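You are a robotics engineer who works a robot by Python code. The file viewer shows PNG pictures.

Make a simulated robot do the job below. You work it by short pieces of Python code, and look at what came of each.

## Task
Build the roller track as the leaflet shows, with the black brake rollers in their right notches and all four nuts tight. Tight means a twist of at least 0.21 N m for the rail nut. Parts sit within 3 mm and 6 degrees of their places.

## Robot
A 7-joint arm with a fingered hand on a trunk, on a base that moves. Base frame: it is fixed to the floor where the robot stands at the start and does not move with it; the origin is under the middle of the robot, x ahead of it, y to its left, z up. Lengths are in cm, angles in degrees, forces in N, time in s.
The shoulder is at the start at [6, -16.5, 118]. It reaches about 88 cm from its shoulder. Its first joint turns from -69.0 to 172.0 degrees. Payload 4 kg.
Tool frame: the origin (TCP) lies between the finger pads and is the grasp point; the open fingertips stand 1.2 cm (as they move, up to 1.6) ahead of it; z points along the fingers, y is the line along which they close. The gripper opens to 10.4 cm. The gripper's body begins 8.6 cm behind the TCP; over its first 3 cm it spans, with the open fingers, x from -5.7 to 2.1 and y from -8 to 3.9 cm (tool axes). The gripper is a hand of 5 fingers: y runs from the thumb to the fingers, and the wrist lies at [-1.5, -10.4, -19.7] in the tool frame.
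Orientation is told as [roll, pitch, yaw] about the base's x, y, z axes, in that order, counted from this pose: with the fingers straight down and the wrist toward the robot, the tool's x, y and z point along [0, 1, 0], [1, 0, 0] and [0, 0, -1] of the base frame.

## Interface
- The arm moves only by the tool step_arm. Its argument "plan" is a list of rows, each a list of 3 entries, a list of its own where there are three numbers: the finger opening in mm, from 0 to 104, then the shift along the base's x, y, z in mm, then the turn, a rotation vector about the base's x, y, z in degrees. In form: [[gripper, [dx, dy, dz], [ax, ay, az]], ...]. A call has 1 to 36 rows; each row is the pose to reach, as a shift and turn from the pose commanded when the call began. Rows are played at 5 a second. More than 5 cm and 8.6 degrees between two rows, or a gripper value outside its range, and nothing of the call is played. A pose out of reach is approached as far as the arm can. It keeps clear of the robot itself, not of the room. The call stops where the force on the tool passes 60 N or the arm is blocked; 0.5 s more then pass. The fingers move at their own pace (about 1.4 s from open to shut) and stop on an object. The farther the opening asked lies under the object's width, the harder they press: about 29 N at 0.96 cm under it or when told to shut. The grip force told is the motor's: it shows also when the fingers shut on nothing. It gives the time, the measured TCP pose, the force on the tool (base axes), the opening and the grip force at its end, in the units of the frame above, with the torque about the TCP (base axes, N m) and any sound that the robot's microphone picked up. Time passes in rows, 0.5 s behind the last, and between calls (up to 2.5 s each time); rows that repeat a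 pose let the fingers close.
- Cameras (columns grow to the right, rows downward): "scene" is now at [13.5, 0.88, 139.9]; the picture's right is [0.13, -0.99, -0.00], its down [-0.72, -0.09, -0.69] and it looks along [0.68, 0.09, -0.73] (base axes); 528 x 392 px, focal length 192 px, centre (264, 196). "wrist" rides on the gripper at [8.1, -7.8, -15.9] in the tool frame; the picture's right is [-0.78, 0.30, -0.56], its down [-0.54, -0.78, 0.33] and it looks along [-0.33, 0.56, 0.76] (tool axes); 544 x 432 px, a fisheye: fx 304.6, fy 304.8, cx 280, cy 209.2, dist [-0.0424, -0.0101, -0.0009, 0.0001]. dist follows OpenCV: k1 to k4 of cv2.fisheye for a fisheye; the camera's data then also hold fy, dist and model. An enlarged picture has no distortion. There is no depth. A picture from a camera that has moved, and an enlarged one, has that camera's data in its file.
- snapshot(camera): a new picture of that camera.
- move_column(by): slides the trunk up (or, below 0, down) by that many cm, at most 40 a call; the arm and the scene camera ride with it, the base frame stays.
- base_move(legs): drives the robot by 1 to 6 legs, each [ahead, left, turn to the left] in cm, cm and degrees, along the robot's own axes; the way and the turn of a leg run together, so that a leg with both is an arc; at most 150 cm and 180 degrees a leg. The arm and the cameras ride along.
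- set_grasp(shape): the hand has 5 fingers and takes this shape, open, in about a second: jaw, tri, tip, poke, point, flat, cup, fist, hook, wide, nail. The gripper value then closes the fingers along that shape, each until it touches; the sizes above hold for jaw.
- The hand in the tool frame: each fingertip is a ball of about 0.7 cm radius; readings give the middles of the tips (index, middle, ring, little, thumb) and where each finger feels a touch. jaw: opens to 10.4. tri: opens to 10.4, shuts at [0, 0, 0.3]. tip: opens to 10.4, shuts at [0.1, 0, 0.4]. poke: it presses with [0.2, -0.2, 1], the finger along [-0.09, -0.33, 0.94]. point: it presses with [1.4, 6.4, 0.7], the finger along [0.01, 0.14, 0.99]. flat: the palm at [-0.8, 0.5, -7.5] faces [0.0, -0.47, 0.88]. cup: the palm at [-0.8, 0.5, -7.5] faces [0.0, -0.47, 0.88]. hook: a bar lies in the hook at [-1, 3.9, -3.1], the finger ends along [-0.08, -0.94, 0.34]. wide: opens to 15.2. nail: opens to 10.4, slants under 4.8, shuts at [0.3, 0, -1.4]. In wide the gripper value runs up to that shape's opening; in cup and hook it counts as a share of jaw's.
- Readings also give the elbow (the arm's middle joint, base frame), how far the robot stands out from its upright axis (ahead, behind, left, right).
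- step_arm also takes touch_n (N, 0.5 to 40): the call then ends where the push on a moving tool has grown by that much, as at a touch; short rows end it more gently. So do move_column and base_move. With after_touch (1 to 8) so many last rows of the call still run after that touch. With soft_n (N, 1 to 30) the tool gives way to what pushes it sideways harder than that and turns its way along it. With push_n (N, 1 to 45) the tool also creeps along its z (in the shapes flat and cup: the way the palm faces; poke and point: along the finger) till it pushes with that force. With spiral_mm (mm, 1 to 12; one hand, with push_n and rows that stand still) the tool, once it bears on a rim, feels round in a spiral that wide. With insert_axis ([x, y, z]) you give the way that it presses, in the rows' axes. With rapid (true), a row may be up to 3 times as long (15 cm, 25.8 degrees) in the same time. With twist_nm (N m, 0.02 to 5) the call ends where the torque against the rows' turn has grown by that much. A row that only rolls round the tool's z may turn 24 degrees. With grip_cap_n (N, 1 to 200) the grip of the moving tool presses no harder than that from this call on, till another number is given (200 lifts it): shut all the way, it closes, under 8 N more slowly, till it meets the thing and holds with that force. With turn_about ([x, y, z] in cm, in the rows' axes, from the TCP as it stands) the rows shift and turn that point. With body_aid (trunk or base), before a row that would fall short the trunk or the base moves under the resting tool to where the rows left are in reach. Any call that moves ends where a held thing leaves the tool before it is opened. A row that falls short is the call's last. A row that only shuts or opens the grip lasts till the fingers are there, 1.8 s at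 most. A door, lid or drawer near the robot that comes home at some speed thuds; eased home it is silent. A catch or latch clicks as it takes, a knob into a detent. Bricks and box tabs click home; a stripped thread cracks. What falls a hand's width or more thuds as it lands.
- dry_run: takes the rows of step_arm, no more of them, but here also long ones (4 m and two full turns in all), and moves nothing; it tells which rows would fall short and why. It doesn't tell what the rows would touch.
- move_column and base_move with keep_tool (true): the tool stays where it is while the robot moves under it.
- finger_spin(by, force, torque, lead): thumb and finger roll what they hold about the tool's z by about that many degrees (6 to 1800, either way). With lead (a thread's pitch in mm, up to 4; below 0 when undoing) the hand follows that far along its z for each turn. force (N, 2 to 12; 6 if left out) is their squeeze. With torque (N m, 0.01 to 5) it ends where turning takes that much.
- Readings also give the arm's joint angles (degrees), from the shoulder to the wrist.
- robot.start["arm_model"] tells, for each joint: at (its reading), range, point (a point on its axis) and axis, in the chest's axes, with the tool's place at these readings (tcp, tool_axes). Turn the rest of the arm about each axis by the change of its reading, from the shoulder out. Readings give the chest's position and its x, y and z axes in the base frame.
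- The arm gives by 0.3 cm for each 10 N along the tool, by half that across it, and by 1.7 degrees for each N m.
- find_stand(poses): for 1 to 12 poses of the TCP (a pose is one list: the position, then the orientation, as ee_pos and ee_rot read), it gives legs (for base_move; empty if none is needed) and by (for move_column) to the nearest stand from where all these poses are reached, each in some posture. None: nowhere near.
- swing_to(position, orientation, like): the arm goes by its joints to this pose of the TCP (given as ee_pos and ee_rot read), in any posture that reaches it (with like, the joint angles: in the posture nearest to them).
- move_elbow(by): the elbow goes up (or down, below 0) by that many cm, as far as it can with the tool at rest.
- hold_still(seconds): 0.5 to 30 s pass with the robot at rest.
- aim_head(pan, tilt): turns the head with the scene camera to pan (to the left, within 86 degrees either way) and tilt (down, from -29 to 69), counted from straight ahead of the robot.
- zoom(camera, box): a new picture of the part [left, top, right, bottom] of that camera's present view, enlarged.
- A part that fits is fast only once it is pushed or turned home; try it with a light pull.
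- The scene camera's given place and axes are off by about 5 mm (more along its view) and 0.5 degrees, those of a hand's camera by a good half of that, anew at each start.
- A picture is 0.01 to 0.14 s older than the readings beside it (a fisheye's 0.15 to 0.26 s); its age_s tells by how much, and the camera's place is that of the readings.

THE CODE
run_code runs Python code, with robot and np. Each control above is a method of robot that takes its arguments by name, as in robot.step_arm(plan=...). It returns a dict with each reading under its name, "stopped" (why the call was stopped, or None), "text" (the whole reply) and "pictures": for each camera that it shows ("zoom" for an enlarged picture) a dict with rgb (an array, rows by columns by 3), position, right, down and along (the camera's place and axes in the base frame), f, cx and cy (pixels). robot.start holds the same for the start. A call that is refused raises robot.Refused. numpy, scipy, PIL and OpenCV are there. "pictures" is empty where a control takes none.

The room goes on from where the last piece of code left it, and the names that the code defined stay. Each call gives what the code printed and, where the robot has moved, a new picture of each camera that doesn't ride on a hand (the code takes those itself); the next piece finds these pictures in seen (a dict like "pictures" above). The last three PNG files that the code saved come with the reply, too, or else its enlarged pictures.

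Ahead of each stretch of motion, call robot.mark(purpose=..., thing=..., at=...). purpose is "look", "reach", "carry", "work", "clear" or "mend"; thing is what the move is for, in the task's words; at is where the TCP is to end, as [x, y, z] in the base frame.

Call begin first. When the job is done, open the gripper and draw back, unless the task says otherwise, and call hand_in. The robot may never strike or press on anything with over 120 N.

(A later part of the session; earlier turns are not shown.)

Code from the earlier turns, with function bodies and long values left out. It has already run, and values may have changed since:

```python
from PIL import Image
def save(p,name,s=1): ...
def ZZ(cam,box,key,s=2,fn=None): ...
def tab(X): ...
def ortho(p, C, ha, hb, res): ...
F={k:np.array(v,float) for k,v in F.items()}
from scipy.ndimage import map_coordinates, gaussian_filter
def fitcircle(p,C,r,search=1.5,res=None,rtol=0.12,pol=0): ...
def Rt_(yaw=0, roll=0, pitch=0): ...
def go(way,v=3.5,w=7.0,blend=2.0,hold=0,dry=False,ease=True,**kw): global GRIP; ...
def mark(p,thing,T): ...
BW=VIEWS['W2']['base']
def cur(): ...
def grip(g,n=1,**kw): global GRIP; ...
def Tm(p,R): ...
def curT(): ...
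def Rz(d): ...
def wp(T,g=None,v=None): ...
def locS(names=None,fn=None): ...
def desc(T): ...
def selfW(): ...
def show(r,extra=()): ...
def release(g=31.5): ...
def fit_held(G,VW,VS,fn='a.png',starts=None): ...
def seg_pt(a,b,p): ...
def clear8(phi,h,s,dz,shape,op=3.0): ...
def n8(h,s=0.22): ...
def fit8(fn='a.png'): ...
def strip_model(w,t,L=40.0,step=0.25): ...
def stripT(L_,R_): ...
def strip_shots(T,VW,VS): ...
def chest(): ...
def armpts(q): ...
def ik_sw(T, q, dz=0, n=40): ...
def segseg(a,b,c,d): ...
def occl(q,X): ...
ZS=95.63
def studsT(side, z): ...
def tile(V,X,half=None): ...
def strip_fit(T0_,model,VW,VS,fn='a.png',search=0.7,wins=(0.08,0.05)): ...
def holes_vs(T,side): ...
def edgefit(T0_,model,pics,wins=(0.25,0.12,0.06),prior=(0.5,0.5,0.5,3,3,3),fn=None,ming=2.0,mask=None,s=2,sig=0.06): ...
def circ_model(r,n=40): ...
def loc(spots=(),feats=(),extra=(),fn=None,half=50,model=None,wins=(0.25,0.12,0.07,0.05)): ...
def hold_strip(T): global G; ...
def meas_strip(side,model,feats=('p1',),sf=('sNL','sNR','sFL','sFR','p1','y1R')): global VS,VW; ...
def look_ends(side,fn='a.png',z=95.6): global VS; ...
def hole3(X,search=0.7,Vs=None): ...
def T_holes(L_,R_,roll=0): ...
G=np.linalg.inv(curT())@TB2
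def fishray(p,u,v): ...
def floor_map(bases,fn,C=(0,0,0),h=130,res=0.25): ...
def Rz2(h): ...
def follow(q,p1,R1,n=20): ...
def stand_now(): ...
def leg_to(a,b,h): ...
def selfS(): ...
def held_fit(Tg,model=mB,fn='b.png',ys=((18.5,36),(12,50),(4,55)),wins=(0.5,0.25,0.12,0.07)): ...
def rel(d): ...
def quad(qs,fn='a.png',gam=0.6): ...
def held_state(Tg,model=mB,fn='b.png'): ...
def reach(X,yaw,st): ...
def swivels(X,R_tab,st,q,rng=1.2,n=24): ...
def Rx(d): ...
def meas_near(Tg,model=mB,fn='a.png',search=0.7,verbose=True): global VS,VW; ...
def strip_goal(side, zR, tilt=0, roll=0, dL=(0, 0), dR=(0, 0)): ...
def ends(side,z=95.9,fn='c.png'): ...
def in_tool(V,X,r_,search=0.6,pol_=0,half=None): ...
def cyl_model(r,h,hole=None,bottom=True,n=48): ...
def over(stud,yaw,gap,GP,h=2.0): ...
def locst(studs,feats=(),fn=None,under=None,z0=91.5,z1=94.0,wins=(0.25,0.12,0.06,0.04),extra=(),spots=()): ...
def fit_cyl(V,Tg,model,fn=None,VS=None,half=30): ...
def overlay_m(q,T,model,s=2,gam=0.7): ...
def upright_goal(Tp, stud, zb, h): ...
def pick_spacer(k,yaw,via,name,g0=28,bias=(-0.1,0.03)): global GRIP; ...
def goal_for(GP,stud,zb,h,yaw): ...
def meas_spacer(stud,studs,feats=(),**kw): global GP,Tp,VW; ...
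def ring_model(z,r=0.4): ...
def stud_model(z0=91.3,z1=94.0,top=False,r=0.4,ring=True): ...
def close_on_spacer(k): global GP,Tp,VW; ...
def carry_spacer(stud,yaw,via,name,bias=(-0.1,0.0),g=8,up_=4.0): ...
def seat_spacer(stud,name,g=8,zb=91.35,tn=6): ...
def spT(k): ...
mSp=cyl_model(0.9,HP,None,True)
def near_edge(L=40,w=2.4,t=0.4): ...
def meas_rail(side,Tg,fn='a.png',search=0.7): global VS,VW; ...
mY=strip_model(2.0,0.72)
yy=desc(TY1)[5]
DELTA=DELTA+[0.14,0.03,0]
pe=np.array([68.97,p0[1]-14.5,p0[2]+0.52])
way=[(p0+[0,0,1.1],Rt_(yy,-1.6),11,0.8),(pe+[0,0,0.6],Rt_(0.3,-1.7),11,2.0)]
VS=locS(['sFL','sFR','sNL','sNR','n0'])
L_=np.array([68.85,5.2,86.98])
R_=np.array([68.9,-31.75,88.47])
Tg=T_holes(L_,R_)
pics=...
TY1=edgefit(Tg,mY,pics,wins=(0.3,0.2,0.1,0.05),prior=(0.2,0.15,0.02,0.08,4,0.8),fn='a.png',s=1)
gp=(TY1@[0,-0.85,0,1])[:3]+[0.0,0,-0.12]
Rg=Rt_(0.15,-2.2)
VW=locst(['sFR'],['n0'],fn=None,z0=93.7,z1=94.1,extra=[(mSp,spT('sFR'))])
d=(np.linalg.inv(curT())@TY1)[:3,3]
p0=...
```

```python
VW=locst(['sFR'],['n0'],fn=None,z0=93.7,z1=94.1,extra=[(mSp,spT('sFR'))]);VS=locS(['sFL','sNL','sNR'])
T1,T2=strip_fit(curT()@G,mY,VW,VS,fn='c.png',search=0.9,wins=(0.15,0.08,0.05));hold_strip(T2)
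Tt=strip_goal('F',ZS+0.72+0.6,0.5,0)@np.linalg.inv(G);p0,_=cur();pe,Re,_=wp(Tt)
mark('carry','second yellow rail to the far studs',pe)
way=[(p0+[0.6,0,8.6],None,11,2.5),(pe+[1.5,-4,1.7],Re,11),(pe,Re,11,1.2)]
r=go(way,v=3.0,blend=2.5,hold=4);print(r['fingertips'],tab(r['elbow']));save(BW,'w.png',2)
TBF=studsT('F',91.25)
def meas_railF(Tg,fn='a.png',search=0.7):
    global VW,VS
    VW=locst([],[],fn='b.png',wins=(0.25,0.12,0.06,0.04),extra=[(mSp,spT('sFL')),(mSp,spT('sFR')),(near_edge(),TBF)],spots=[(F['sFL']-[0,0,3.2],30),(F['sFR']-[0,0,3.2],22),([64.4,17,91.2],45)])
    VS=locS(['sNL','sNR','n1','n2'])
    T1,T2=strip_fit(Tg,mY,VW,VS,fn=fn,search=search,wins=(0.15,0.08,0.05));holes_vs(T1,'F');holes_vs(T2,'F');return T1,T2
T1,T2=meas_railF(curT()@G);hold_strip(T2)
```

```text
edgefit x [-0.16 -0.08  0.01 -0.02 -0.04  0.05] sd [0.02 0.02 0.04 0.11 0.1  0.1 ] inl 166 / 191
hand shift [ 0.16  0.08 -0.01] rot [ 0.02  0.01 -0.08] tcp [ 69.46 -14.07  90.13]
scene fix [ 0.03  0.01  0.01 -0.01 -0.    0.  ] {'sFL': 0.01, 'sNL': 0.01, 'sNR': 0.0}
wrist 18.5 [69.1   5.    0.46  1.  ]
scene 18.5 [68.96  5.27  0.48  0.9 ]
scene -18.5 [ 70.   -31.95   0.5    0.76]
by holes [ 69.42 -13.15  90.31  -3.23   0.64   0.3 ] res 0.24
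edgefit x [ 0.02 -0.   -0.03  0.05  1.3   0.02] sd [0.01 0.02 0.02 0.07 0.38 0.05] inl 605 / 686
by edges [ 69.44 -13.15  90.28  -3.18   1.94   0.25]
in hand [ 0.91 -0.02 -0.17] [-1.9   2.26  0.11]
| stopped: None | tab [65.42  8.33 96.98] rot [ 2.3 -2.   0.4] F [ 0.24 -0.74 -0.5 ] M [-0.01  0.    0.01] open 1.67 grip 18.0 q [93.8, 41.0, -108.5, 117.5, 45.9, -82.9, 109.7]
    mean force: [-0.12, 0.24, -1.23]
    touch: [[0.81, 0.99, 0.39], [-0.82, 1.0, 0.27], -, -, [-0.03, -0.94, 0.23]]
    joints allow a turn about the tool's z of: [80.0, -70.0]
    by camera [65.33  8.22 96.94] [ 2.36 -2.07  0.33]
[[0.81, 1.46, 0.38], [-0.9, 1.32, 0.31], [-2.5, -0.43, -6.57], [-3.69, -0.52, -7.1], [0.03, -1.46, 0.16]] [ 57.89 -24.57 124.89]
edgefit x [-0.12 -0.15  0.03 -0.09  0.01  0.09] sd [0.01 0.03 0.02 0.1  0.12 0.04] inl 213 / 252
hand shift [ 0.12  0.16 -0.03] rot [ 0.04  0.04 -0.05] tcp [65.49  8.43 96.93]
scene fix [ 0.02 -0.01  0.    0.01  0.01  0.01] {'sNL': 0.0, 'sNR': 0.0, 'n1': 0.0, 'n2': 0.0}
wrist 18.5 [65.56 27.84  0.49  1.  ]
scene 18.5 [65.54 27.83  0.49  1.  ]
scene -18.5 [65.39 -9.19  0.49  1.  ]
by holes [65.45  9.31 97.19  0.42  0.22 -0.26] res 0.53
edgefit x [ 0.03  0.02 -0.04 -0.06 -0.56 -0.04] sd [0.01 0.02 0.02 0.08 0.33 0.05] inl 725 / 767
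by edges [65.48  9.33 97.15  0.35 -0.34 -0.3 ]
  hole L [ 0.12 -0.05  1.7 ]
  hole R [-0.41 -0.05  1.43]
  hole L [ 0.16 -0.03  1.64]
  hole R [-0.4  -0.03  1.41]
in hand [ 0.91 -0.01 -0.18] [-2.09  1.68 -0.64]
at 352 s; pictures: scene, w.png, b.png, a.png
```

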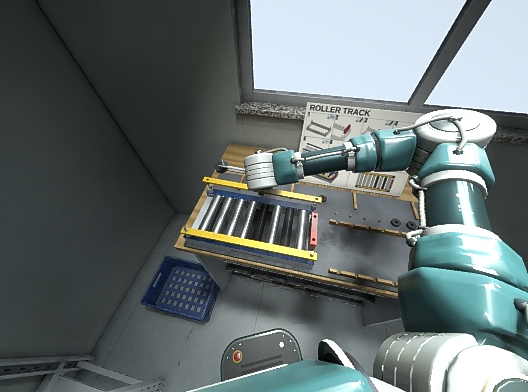

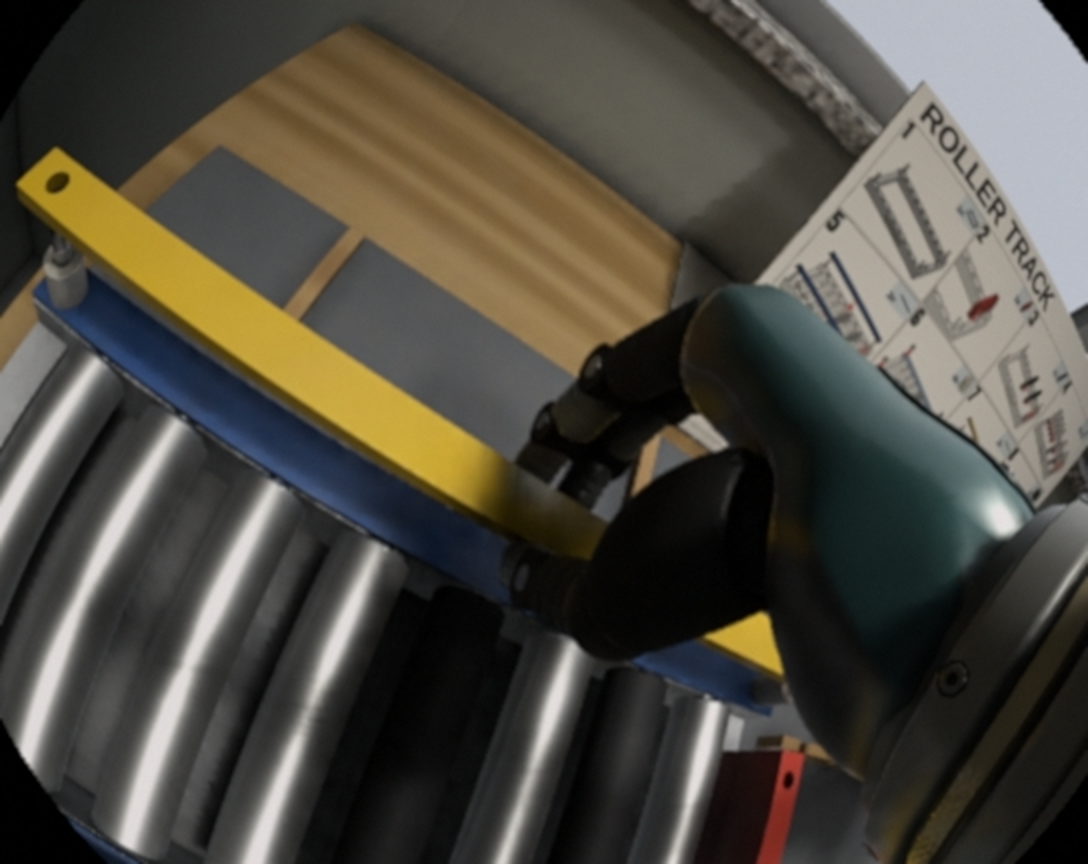

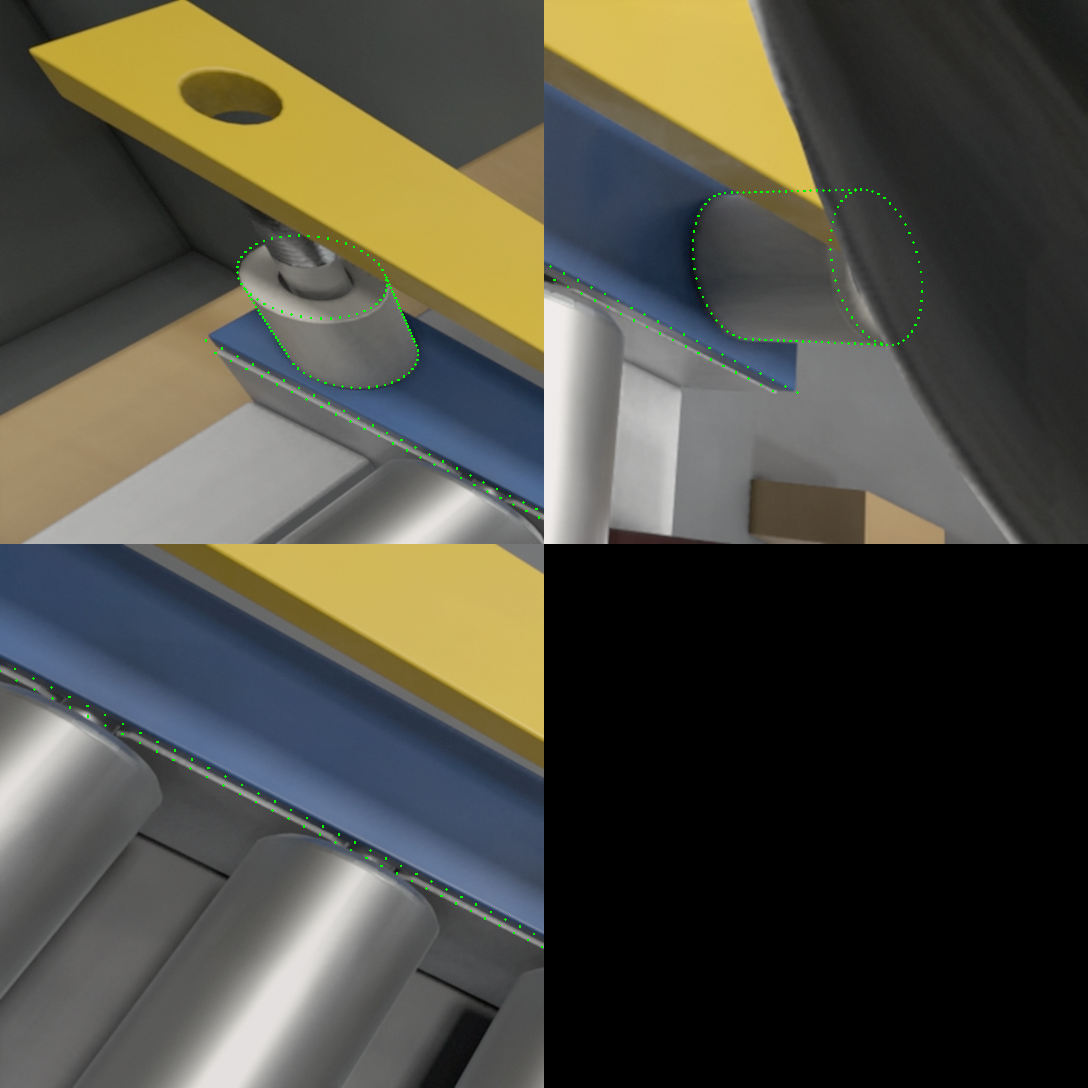

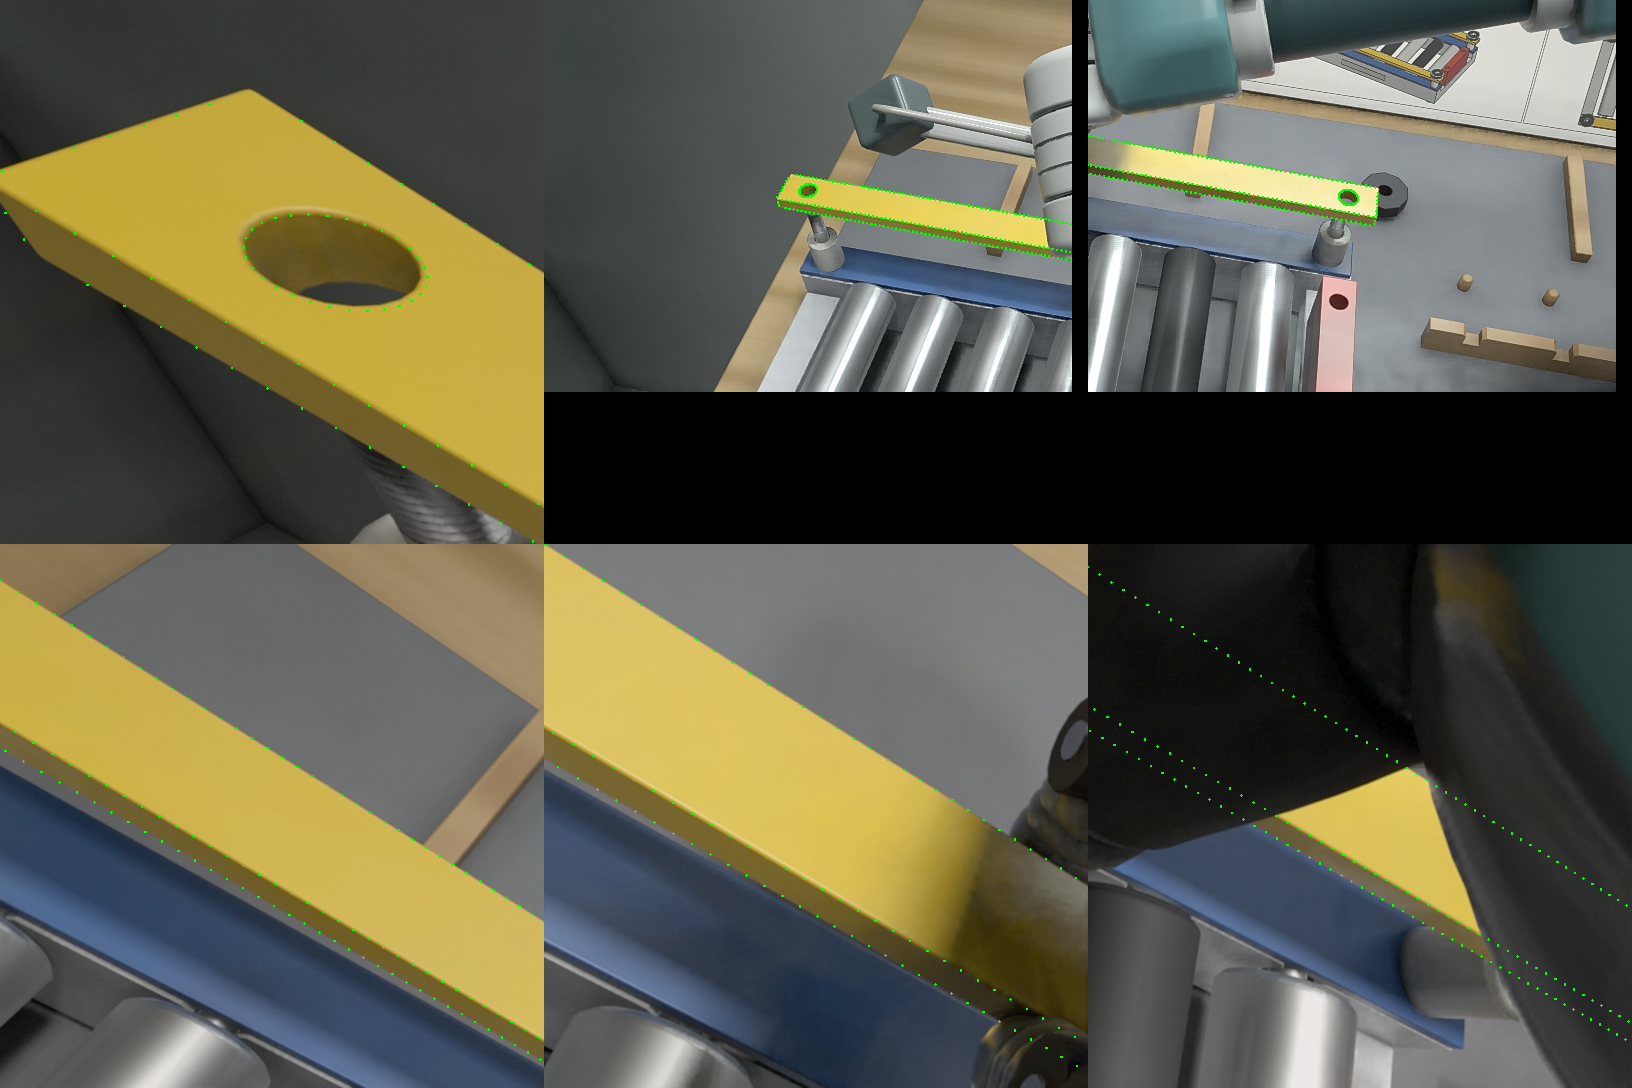

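```python
Tt=strip_goal('F',ZS+0.72+0.15,0.4,0)@np.linalg.inv(G)
mark('work','second yellow rail onto the far studs',Tt[:3,3])
r=go([wp(Tt,11,0.2)],w=0.4,blend=2,hold=3)
T1,T2=meas_railF(curT()@G);hold_strip(T2)
```

```text
| stopped: None | tab [65.7   8.36 96.32] rot [ 2.4 -1.9  0.9] F [-0.13 -0.06 -0.1 ] M [ 0.03  0.01 -0.04] open 1.67 grip 18.0 q [93.2, 40.9, -108.7, 116.9, 45.2, -82.1, 109.2]
    mean force: [-0.14, -0.06, -0.74]
    touch: [[0.84, 0.98, 0.39], [-0.89, 1.11, 0.32], -, -, [-0.05, -0.93, 0.28]]
    joints allow a turn about the tool's z of: [80.0, -70.0]
    by camera [65.53  8.6  96.37] [ 2.57 -1.98  0.94]
edgefit x [-0.08 -0.06 -0.04 -0.05  0.01  0.11] sd [0.01 0.03 0.02 0.1  0.12 0.04] inl 195 / 226
hand shift [0.08 0.06 0.04] rot [-0.05  0.02 -0.13] tcp [65.7   8.54 96.39]
scene fix [ 0.02 -0.01 -0.    0.01 -0.    0.  ] {'sNL': 0.0, 'sNR': 0.0, 'n1': 0.0, 'n2': 0.0}
wrist 18.5 [65.64 28.04  0.49  1.  ]
scene 18.5 [65.64 28.01  0.49  1.  ]
scene -18.5 [65.79 -9.06  0.5   1.  ]
by holes [65.66  9.45 96.64  0.51 -0.23  0.28] res 0.51
edgefit x [-0.01  0.02  0.   -0.11  0.11 -0.08] sd [0.01 0.02 0.02 0.08 0.33 0.06] inl 718 / 758
by edges [65.66  9.46 96.64  0.4  -0.12  0.2 ]
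  hole L [0.16 0.08 1.18]
  hole R [-0.03  0.09  0.85]
  hole L [0.18 0.1  1.14]
  hole R [-0.06  0.1   0.89]
in hand [ 0.93 -0.02 -0.21] [-2.16  1.8  -0.69]
at 354 s; pictures: scene, b.png, a.png
```

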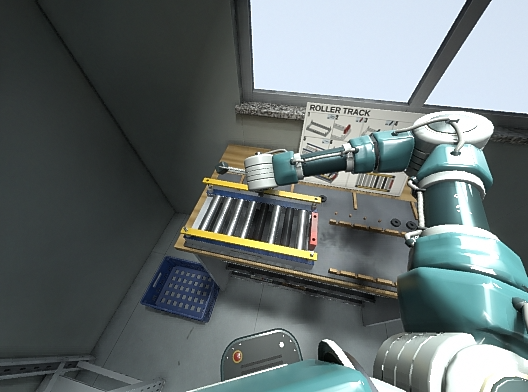

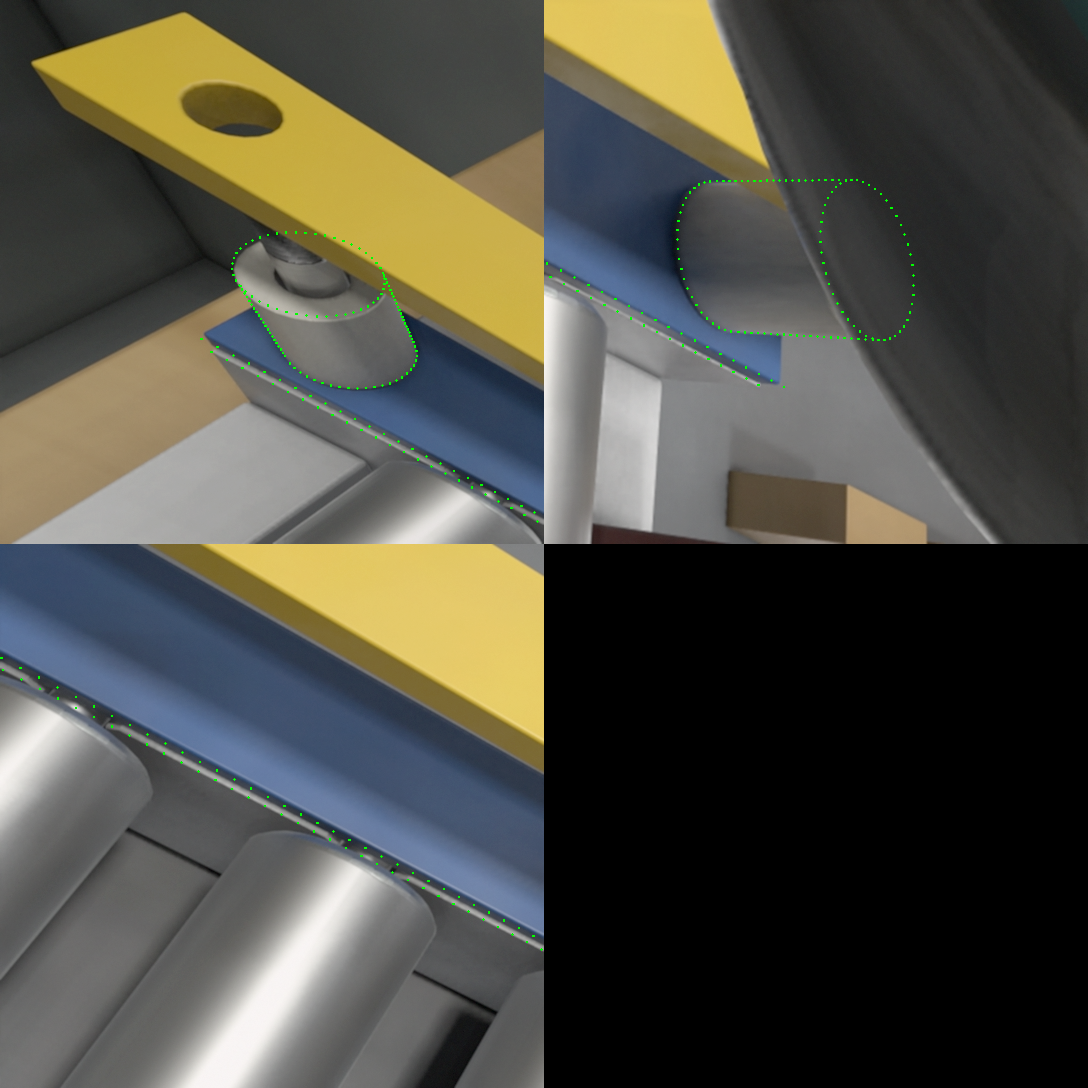

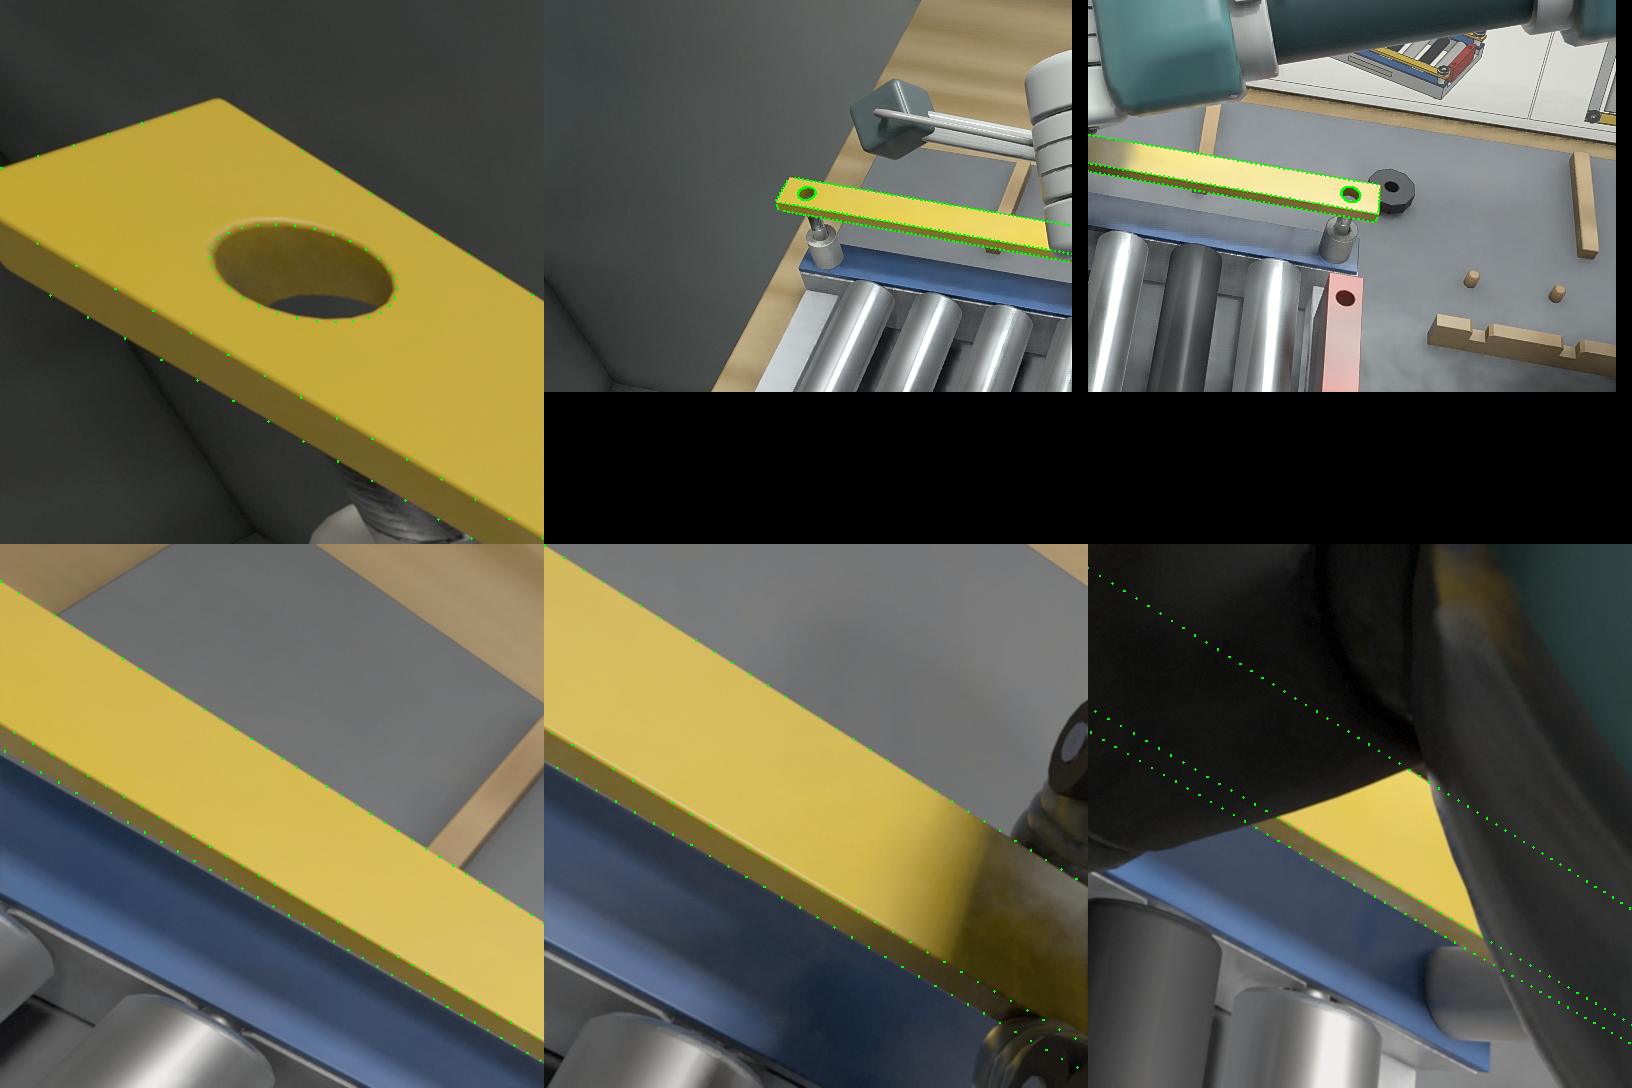

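```python
Gi=np.linalg.inv(G)
Ta=strip_goal('F',ZS+0.8,0.4,0)@Gi;Tb=strip_goal('F',ZS-0.2,0.3,0)@Gi;Tc=strip_goal('F',94.25,0.0,0)@Gi
mark('work','second yellow rail onto the far spacers',Tc[:3,3])
r=go([wp(Ta,11,0.08),wp(Tb,11,0.22),wp(Tc,11,0.35)],w=0.3,blend=1.5,hold=1,touch_n=8)
VW=selfW();VS=locS(['sNR','sNL','n1']);ends('F',z=94.5,fn='b.png')
```

```text
| stopped: None | tab [65.58  8.46 94.06] rot [ 2.1 -1.8  1.4] F [ 0.07  0.19 -1.2 ] M [-0.01  0.02 -0.01] open 1.74 grip 18.6 q [90.4, 40.4, -109.7, 115.7, 42.3, -80.8, 109.7]
    touch: [[0.96, 1.04, 0.3], [-0.88, 1.0, 0.29], -, -, [-0.04, -0.95, 0.12]]
    joints allow a turn about the tool's z of: [80.0, -70.0]
    by camera [65.53  8.37 93.96] [ 2.   -1.86  1.34]
scene fix [ 0.02 -0.02  0.    0.01  0.01 -0.  ] {'sNR': 0.0, 'sNL': 0.0, 'n1': 0.0}
at 357 s; pictures: scene, b.png
```

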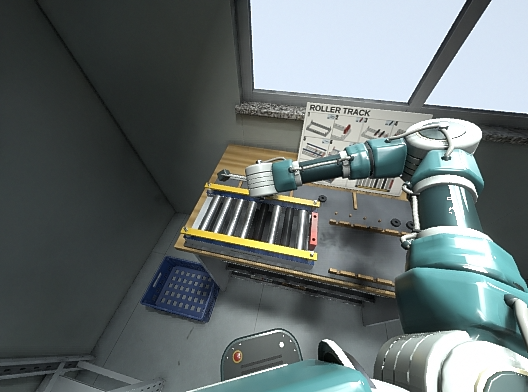

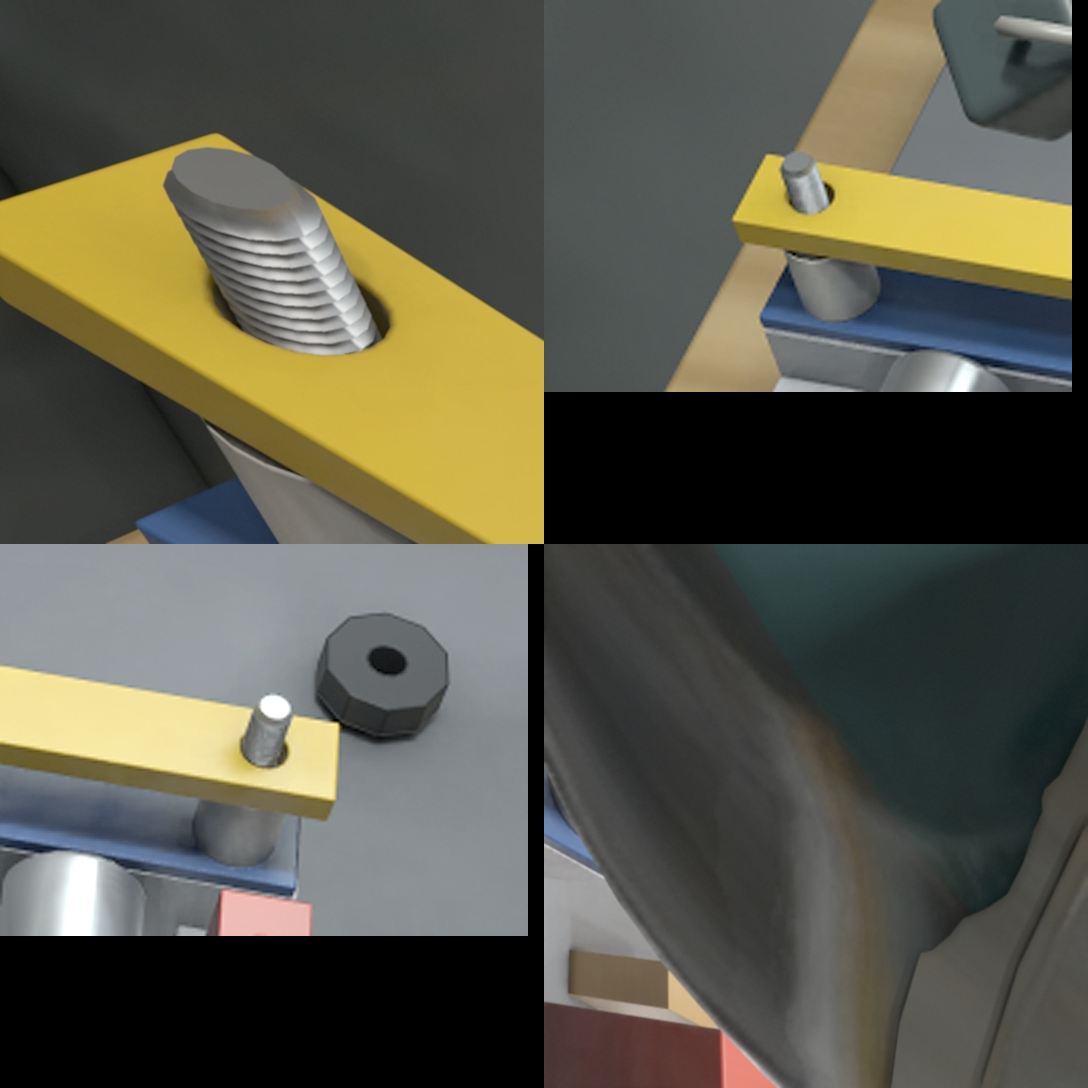

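```python
qs=[tile(VS,F[k]-[0,0,0.6],9) for k in('n0','n1','n2','n3')];quad(qs,'a.png')
def nut_model(Rf=1.5,h=1.1,hole=0.44,n=10):
    Rc=Rf/np.cos(np.pi/n);ang=(np.arange(n)+0.5)*2*np.pi/n;V=np.c_[Rc*np.cos(ang),Rc*np.sin(ang),0*ang]   # flats' normals at 0,36,..
    def m(cam):
        P=[];D=[];vis=[]
        for i in range(n):
            a,b=V[i-1],V[i];nn=np.array([np.cos(i*2*np.pi/n),np.sin(i*2*np.pi/n),0]);v=(cam-(a+b)/2)@nn>0;vis.append(v)
            for t in np.linspace(0.12,0.88,7):
                P.append(a+(b-a)*t);D.append((b-a)/np.linalg.norm(b-a))
                if v:P.append(a+(b-a)*t-[0,0,h]);D.append((b-a)/np.linalg.norm(b-a))
        for i in range(n):
            if vis[i]!=vis[(i+1)%n]:
                for z in np.arange(0.15,h-0.1,0.15):P.append(V[i]-[0,0,z]);D.append([0,0,1.])
        p,d=circ_model(hole,24)(cam)
        return np.vstack([P,p]),np.vstack([D,d])
    return m
def nut_yaw(q,X,Rf=1.5):
    im=ortho(q,X,2,2,0.02).astype(np.float32).sum(-1);g=gaussian_filter(im,1.0);c=(im.shape[0]-1)/2;best=[]
    for y in np.arange(0,36,1.0):
        for R_ in np.arange(1.4,1.65,0.02):
            an=np.radians(y+36*np.arange(10))[:,None];t=np.linspace(-0.4,0.4,9)[None]
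            def smp(r):
                a=r*np.cos(an)-t*np.sin(an);b=r*np.sin(an)+t*np.cos(an);return map_coordinates(g,[c-a/0.02,c-b/0.02],order=1)
            best.append((np.sqrt(np.abs(smp(R_+0.03)-smp(R_-0.03))).sum(),y,R_))
    return max(best)[1:]
NY={}
for k,q in zip(('n0','n1','n2','n3'),qs):
    c=fitcircle(q,F[k],0.44,0.5,pol=1);F[k][:2]=c[:2];NY[k],Rf=nut_yaw(q,F[k]);print(k,c,NY[k],Rf)
S=Image.new('RGB',(1056,784))
for i,(k,q) in enumerate(zip(('n0','n1','n2','n3'),qs)):S.paste(overlay_m(q,Tm(F[k],Rz(NY[k])),nut_model(1.52,1.1),1),((i%2)*528,(i//2)*392))
S.save('a.png')
z=ZZ('scene',[380,150,420,190],'l8',2,'b.png')
```

```text
n0 [ 74.17 -12.91   0.45   0.92] 21.0 1.42
n1 [ 69.03 -38.07   0.45   0.97] 18.0 1.42
n2 [ 69.08 -43.06   0.44   0.88] 18.0 1.44
n3 [ 69.31 -53.14   0.38   0.46] 20.0 1.4
at 357 s; pictures: a.png, b.png
```

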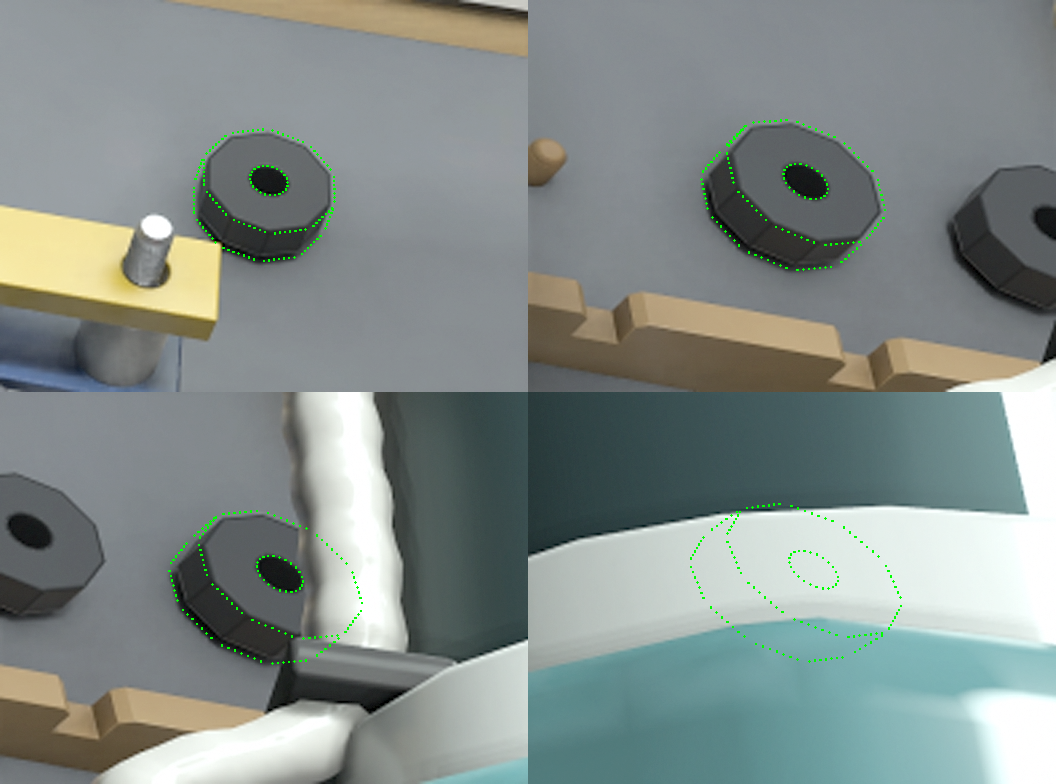

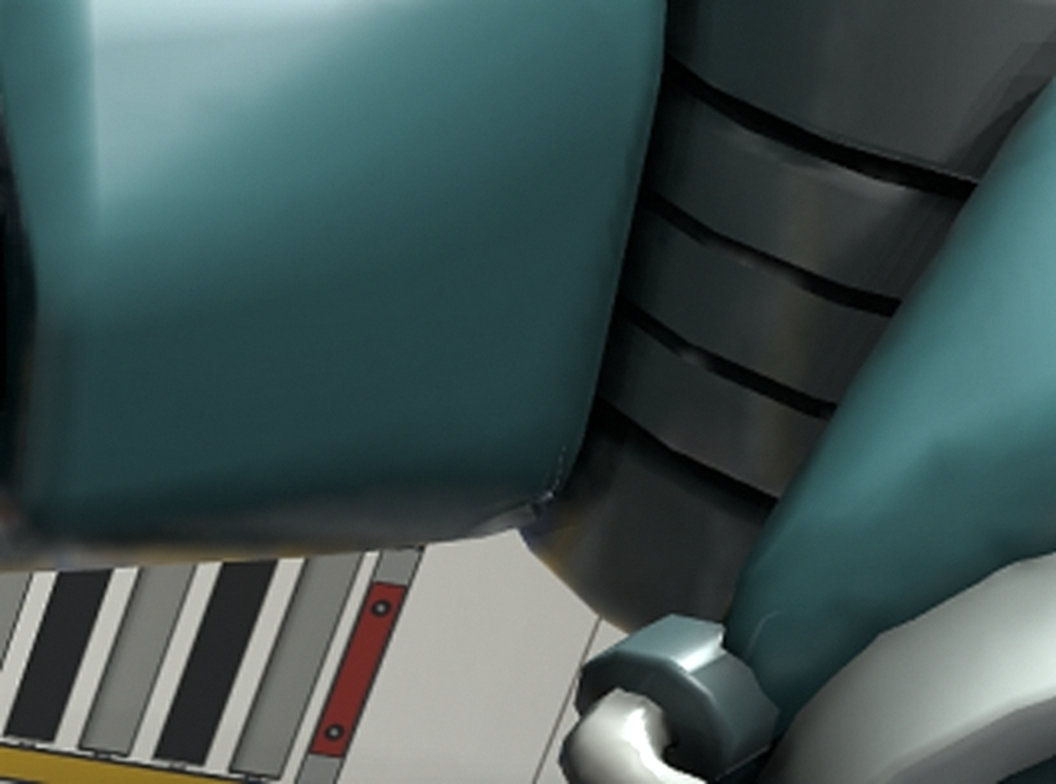

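```python
F['n3'][:2]=[69.19,-53.06]
p0,_=cur();mark('clear','let go of the far yellow rail',np.r_[p0[:2],98]);robot.step_arm(plan=[[28,[0,0,0],[0,0,0]]]);GRIP=28
pe=F['n0']+[-0.1,0,2.4];mark('reach','black nut (first)',F['n0'])
r=go([(np.r_[p0[:2],97.8],None,28,2.5),([71,-6,99],Rt_(35),28)],v=3.6,w=8,blend=2)
r=show(robot.set_grasp(shape='tip'));GRIP=104
r=go([(pe+[-0.3,0.5,4],Rt_(57),44),(pe,Rt_(57),40,1.8)],v=2.2,w=6,blend=2,hold=2);print(r['fingertips'])
VW=selfW();save(BW,'w.png',2)
def fit_nut(V,Tg,model,fn='b.png',prior=(0.2,0.2,0.02,0.05,0.05,3),wins=(0.25,0.12,0.06,0.04),half=36,VS=None):
    pics=[tile(V,Tg[:3,3]-[0,0,0.5],half)]
    if VS is not None:pics.append(tile(VS,Tg[:3,3]-[0,0,0.5],12))
    return edgefit(Tg,model,pics,wins=wins,prior=prior,fn=fn,s=2 if VS is None else 1)
mN=nut_model(1.43,1.0)
Tn=fit_nut(VW,Tm(F['n0'],Rz(NY['n0'])),mN);print(desc(Tn),cur()[0])
```

```text
| stopped: None | tab [70.99 -6.23 99.03] rot [ 0.   0.2 35. ] F [0.41 0.48 0.2 ] M [-0.03  0.01  0.01] open 2.95 grip 0.0 q [102.0, 73.3, -112.1, 115.5, 64.0, -49.0, 42.6]
    joints allow a turn about the tool's z of: [140.0, -190.0]
    by camera [71.13 -6.3  99.17] [ 0.07  0.11 34.86]
| stopped: None | tab [71.   -6.18 99.03] rot [ 0.2  0.1 35.4] F [-0.69  0.17  0.7 ] M [-0.01  0.01 -0.01] open 9.29 grip 0.1 q [102.0, 73.3, -112.1, 115.4, 64.4, -48.7, 41.9]
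    by camera [70.96 -6.12 99.09] [ 0.26  0.15 35.41]
| stopped: None | tab [ 73.98 -12.88  89.98] rot [ 0.   0.  56.8] F [ 0.71 -0.39 -0.4 ] M [-0.01 -0.01 -0.01] open 4.02 grip 0.1 q [91.9, 75.5, -115.9, 97.1, 99.4, -30.0, -18.8]
    mean force: [0.21, 0.02, 0.1]
    joints allow a turn about the tool's z of: [0.0, -150.0]
    by camera [ 73.88 -12.98  89.99] [ 0.02 -0.02 56.75]
[[0.04, 2.63, 0.42], [-0.98, -0.48, -4.67], [-2.52, -0.63, -5.57], [-3.7, -0.79, -6.15], [0.04, -2.79, 0.26]]
edgefit x [-0.19 -0.06 -0.01  0.    0.    0.32] sd [0.02 0.01 0.02 0.05 0.05 1.78] inl 110 / 111
[ 74.02 -13.03  87.62   0.     0.    21.32] [ 73.93 -12.93  89.99]
at 363 s; pictures: scene, w.png, b.png
```

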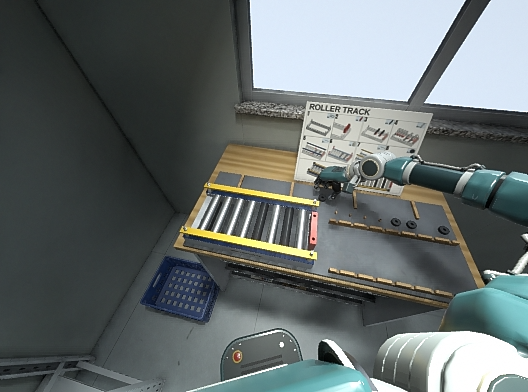

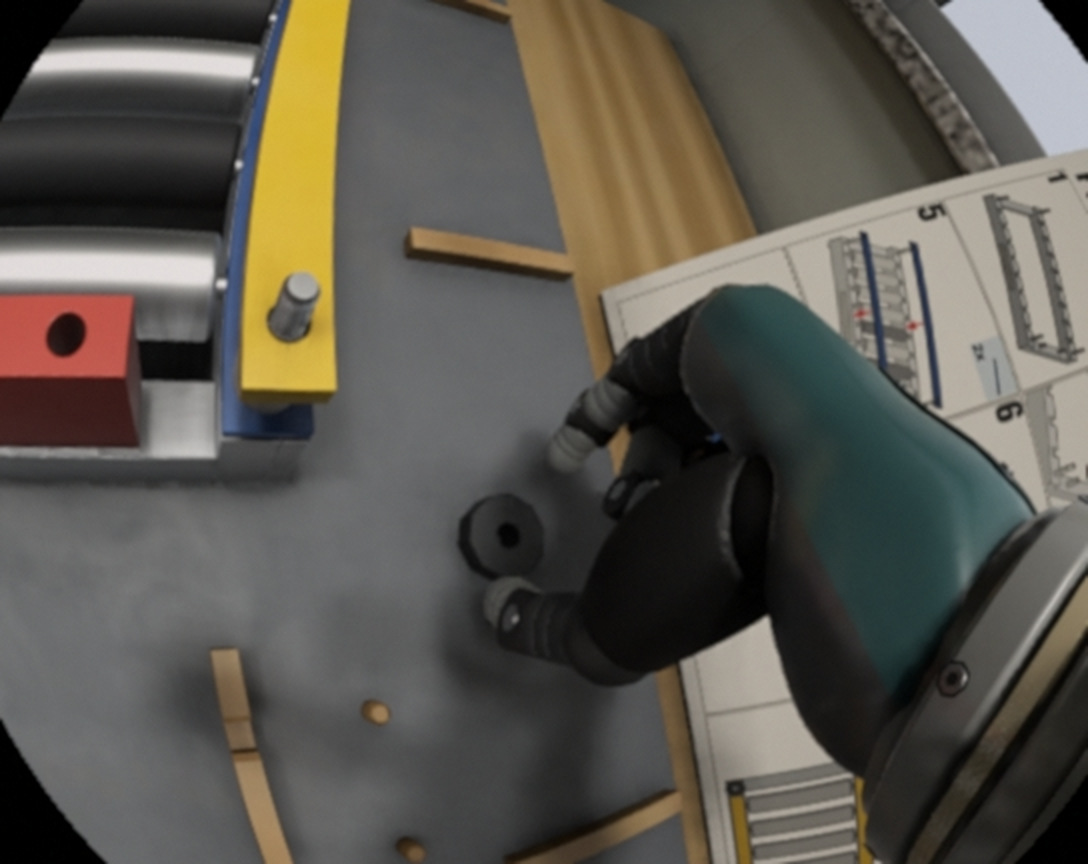

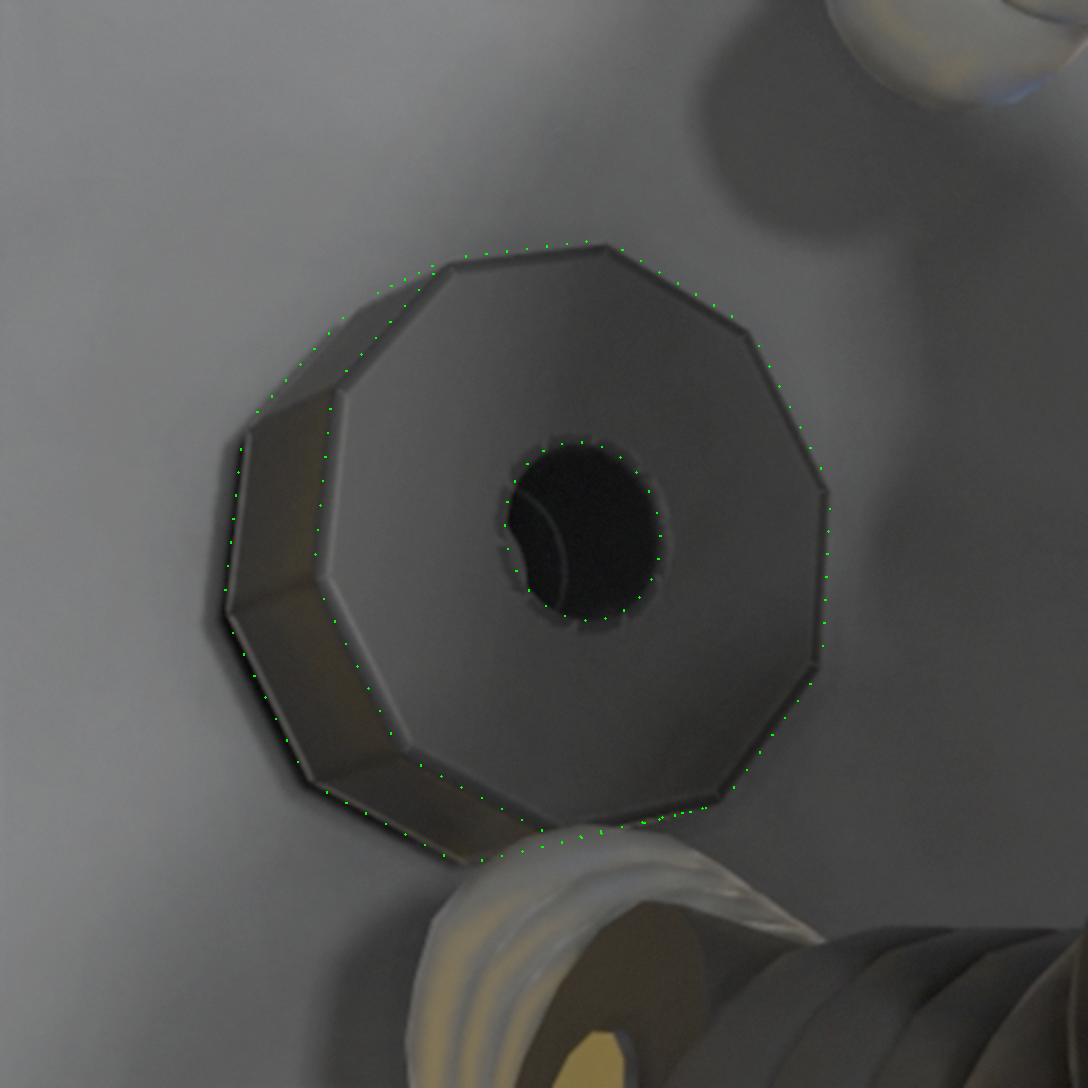

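```python
HN=1.4;mN=nut_model(1.41,1.0)
yn=desc(Tn)[5]+36;gp=np.r_[Tn[:2,3],87.52]-tab(Rt_(yn)@[0.05,-0.03,0])
mark('reach','black nut (first)',gp)
r=go([(gp,Rt_(yn),38)],v=1.0,blend=1.5)
r=grip(22,2)
VW=selfW();Tn=fit_nut(VW,Tn,mN,'a.png',prior=(0.2,0.2,0.05,2,2,4));GP=np.linalg.inv(curT())@Tn;print(desc(Tn),GP[:3,3])
```

```text
| stopped: None | tab [ 74.18 -13.04  87.53] rot [ 0.2  0.  57.3] F [-0.15  0.17  0.2 ] M [ 0.03 -0.02  0.01] open 3.98 grip 0.0 q [90.9, 73.5, -119.2, 94.4, 103.3, -26.1, -23.1]
    joints allow a turn about the tool's z of: [0.0, -150.0]
    by camera [ 74.12 -12.94  87.54] [ 0.19  0.02 57.32]
| stopped: None | tab [ 74.14 -12.92  87.66] rot [ 0.2  0.  57.3] F [-0.5  -0.99  0.1 ] M [ 0.03 -0.    0.01] open 2.37 grip 9.6 q [91.0, 73.5, -119.3, 94.6, 103.0, -26.1, -22.7]
    mean force: [-0.17, -0.04, 0.02]
    fingertips: [[-0.03, 1.74, 0.4], [-0.9, -0.44, -5.25], [-2.52, -0.69, -6.09], [-3.6, -0.82, -6.79], [0.1, -1.88, 0.25]]
    touch: [[-0.08, 1.4, 0.33], -, -, -, [0.11, -1.42, 0.25]]
    joints allow a turn about the tool's z of: [0.0, -150.0]
    by camera [ 74.1  -12.88  87.64] [ 0.27 -0.04 57.35]
edgefit x [ 0.12  0.1   0.01  0.29  0.29 -1.96] sd [0.03 0.01 0.05 1.3  1.01 2.28] inl 97 / 111
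[ 74.09 -12.89  87.63   0.29   0.29  19.36] [ 0.03 -0.01  0.02]
at 367 s; pictures: scene, a.png
```

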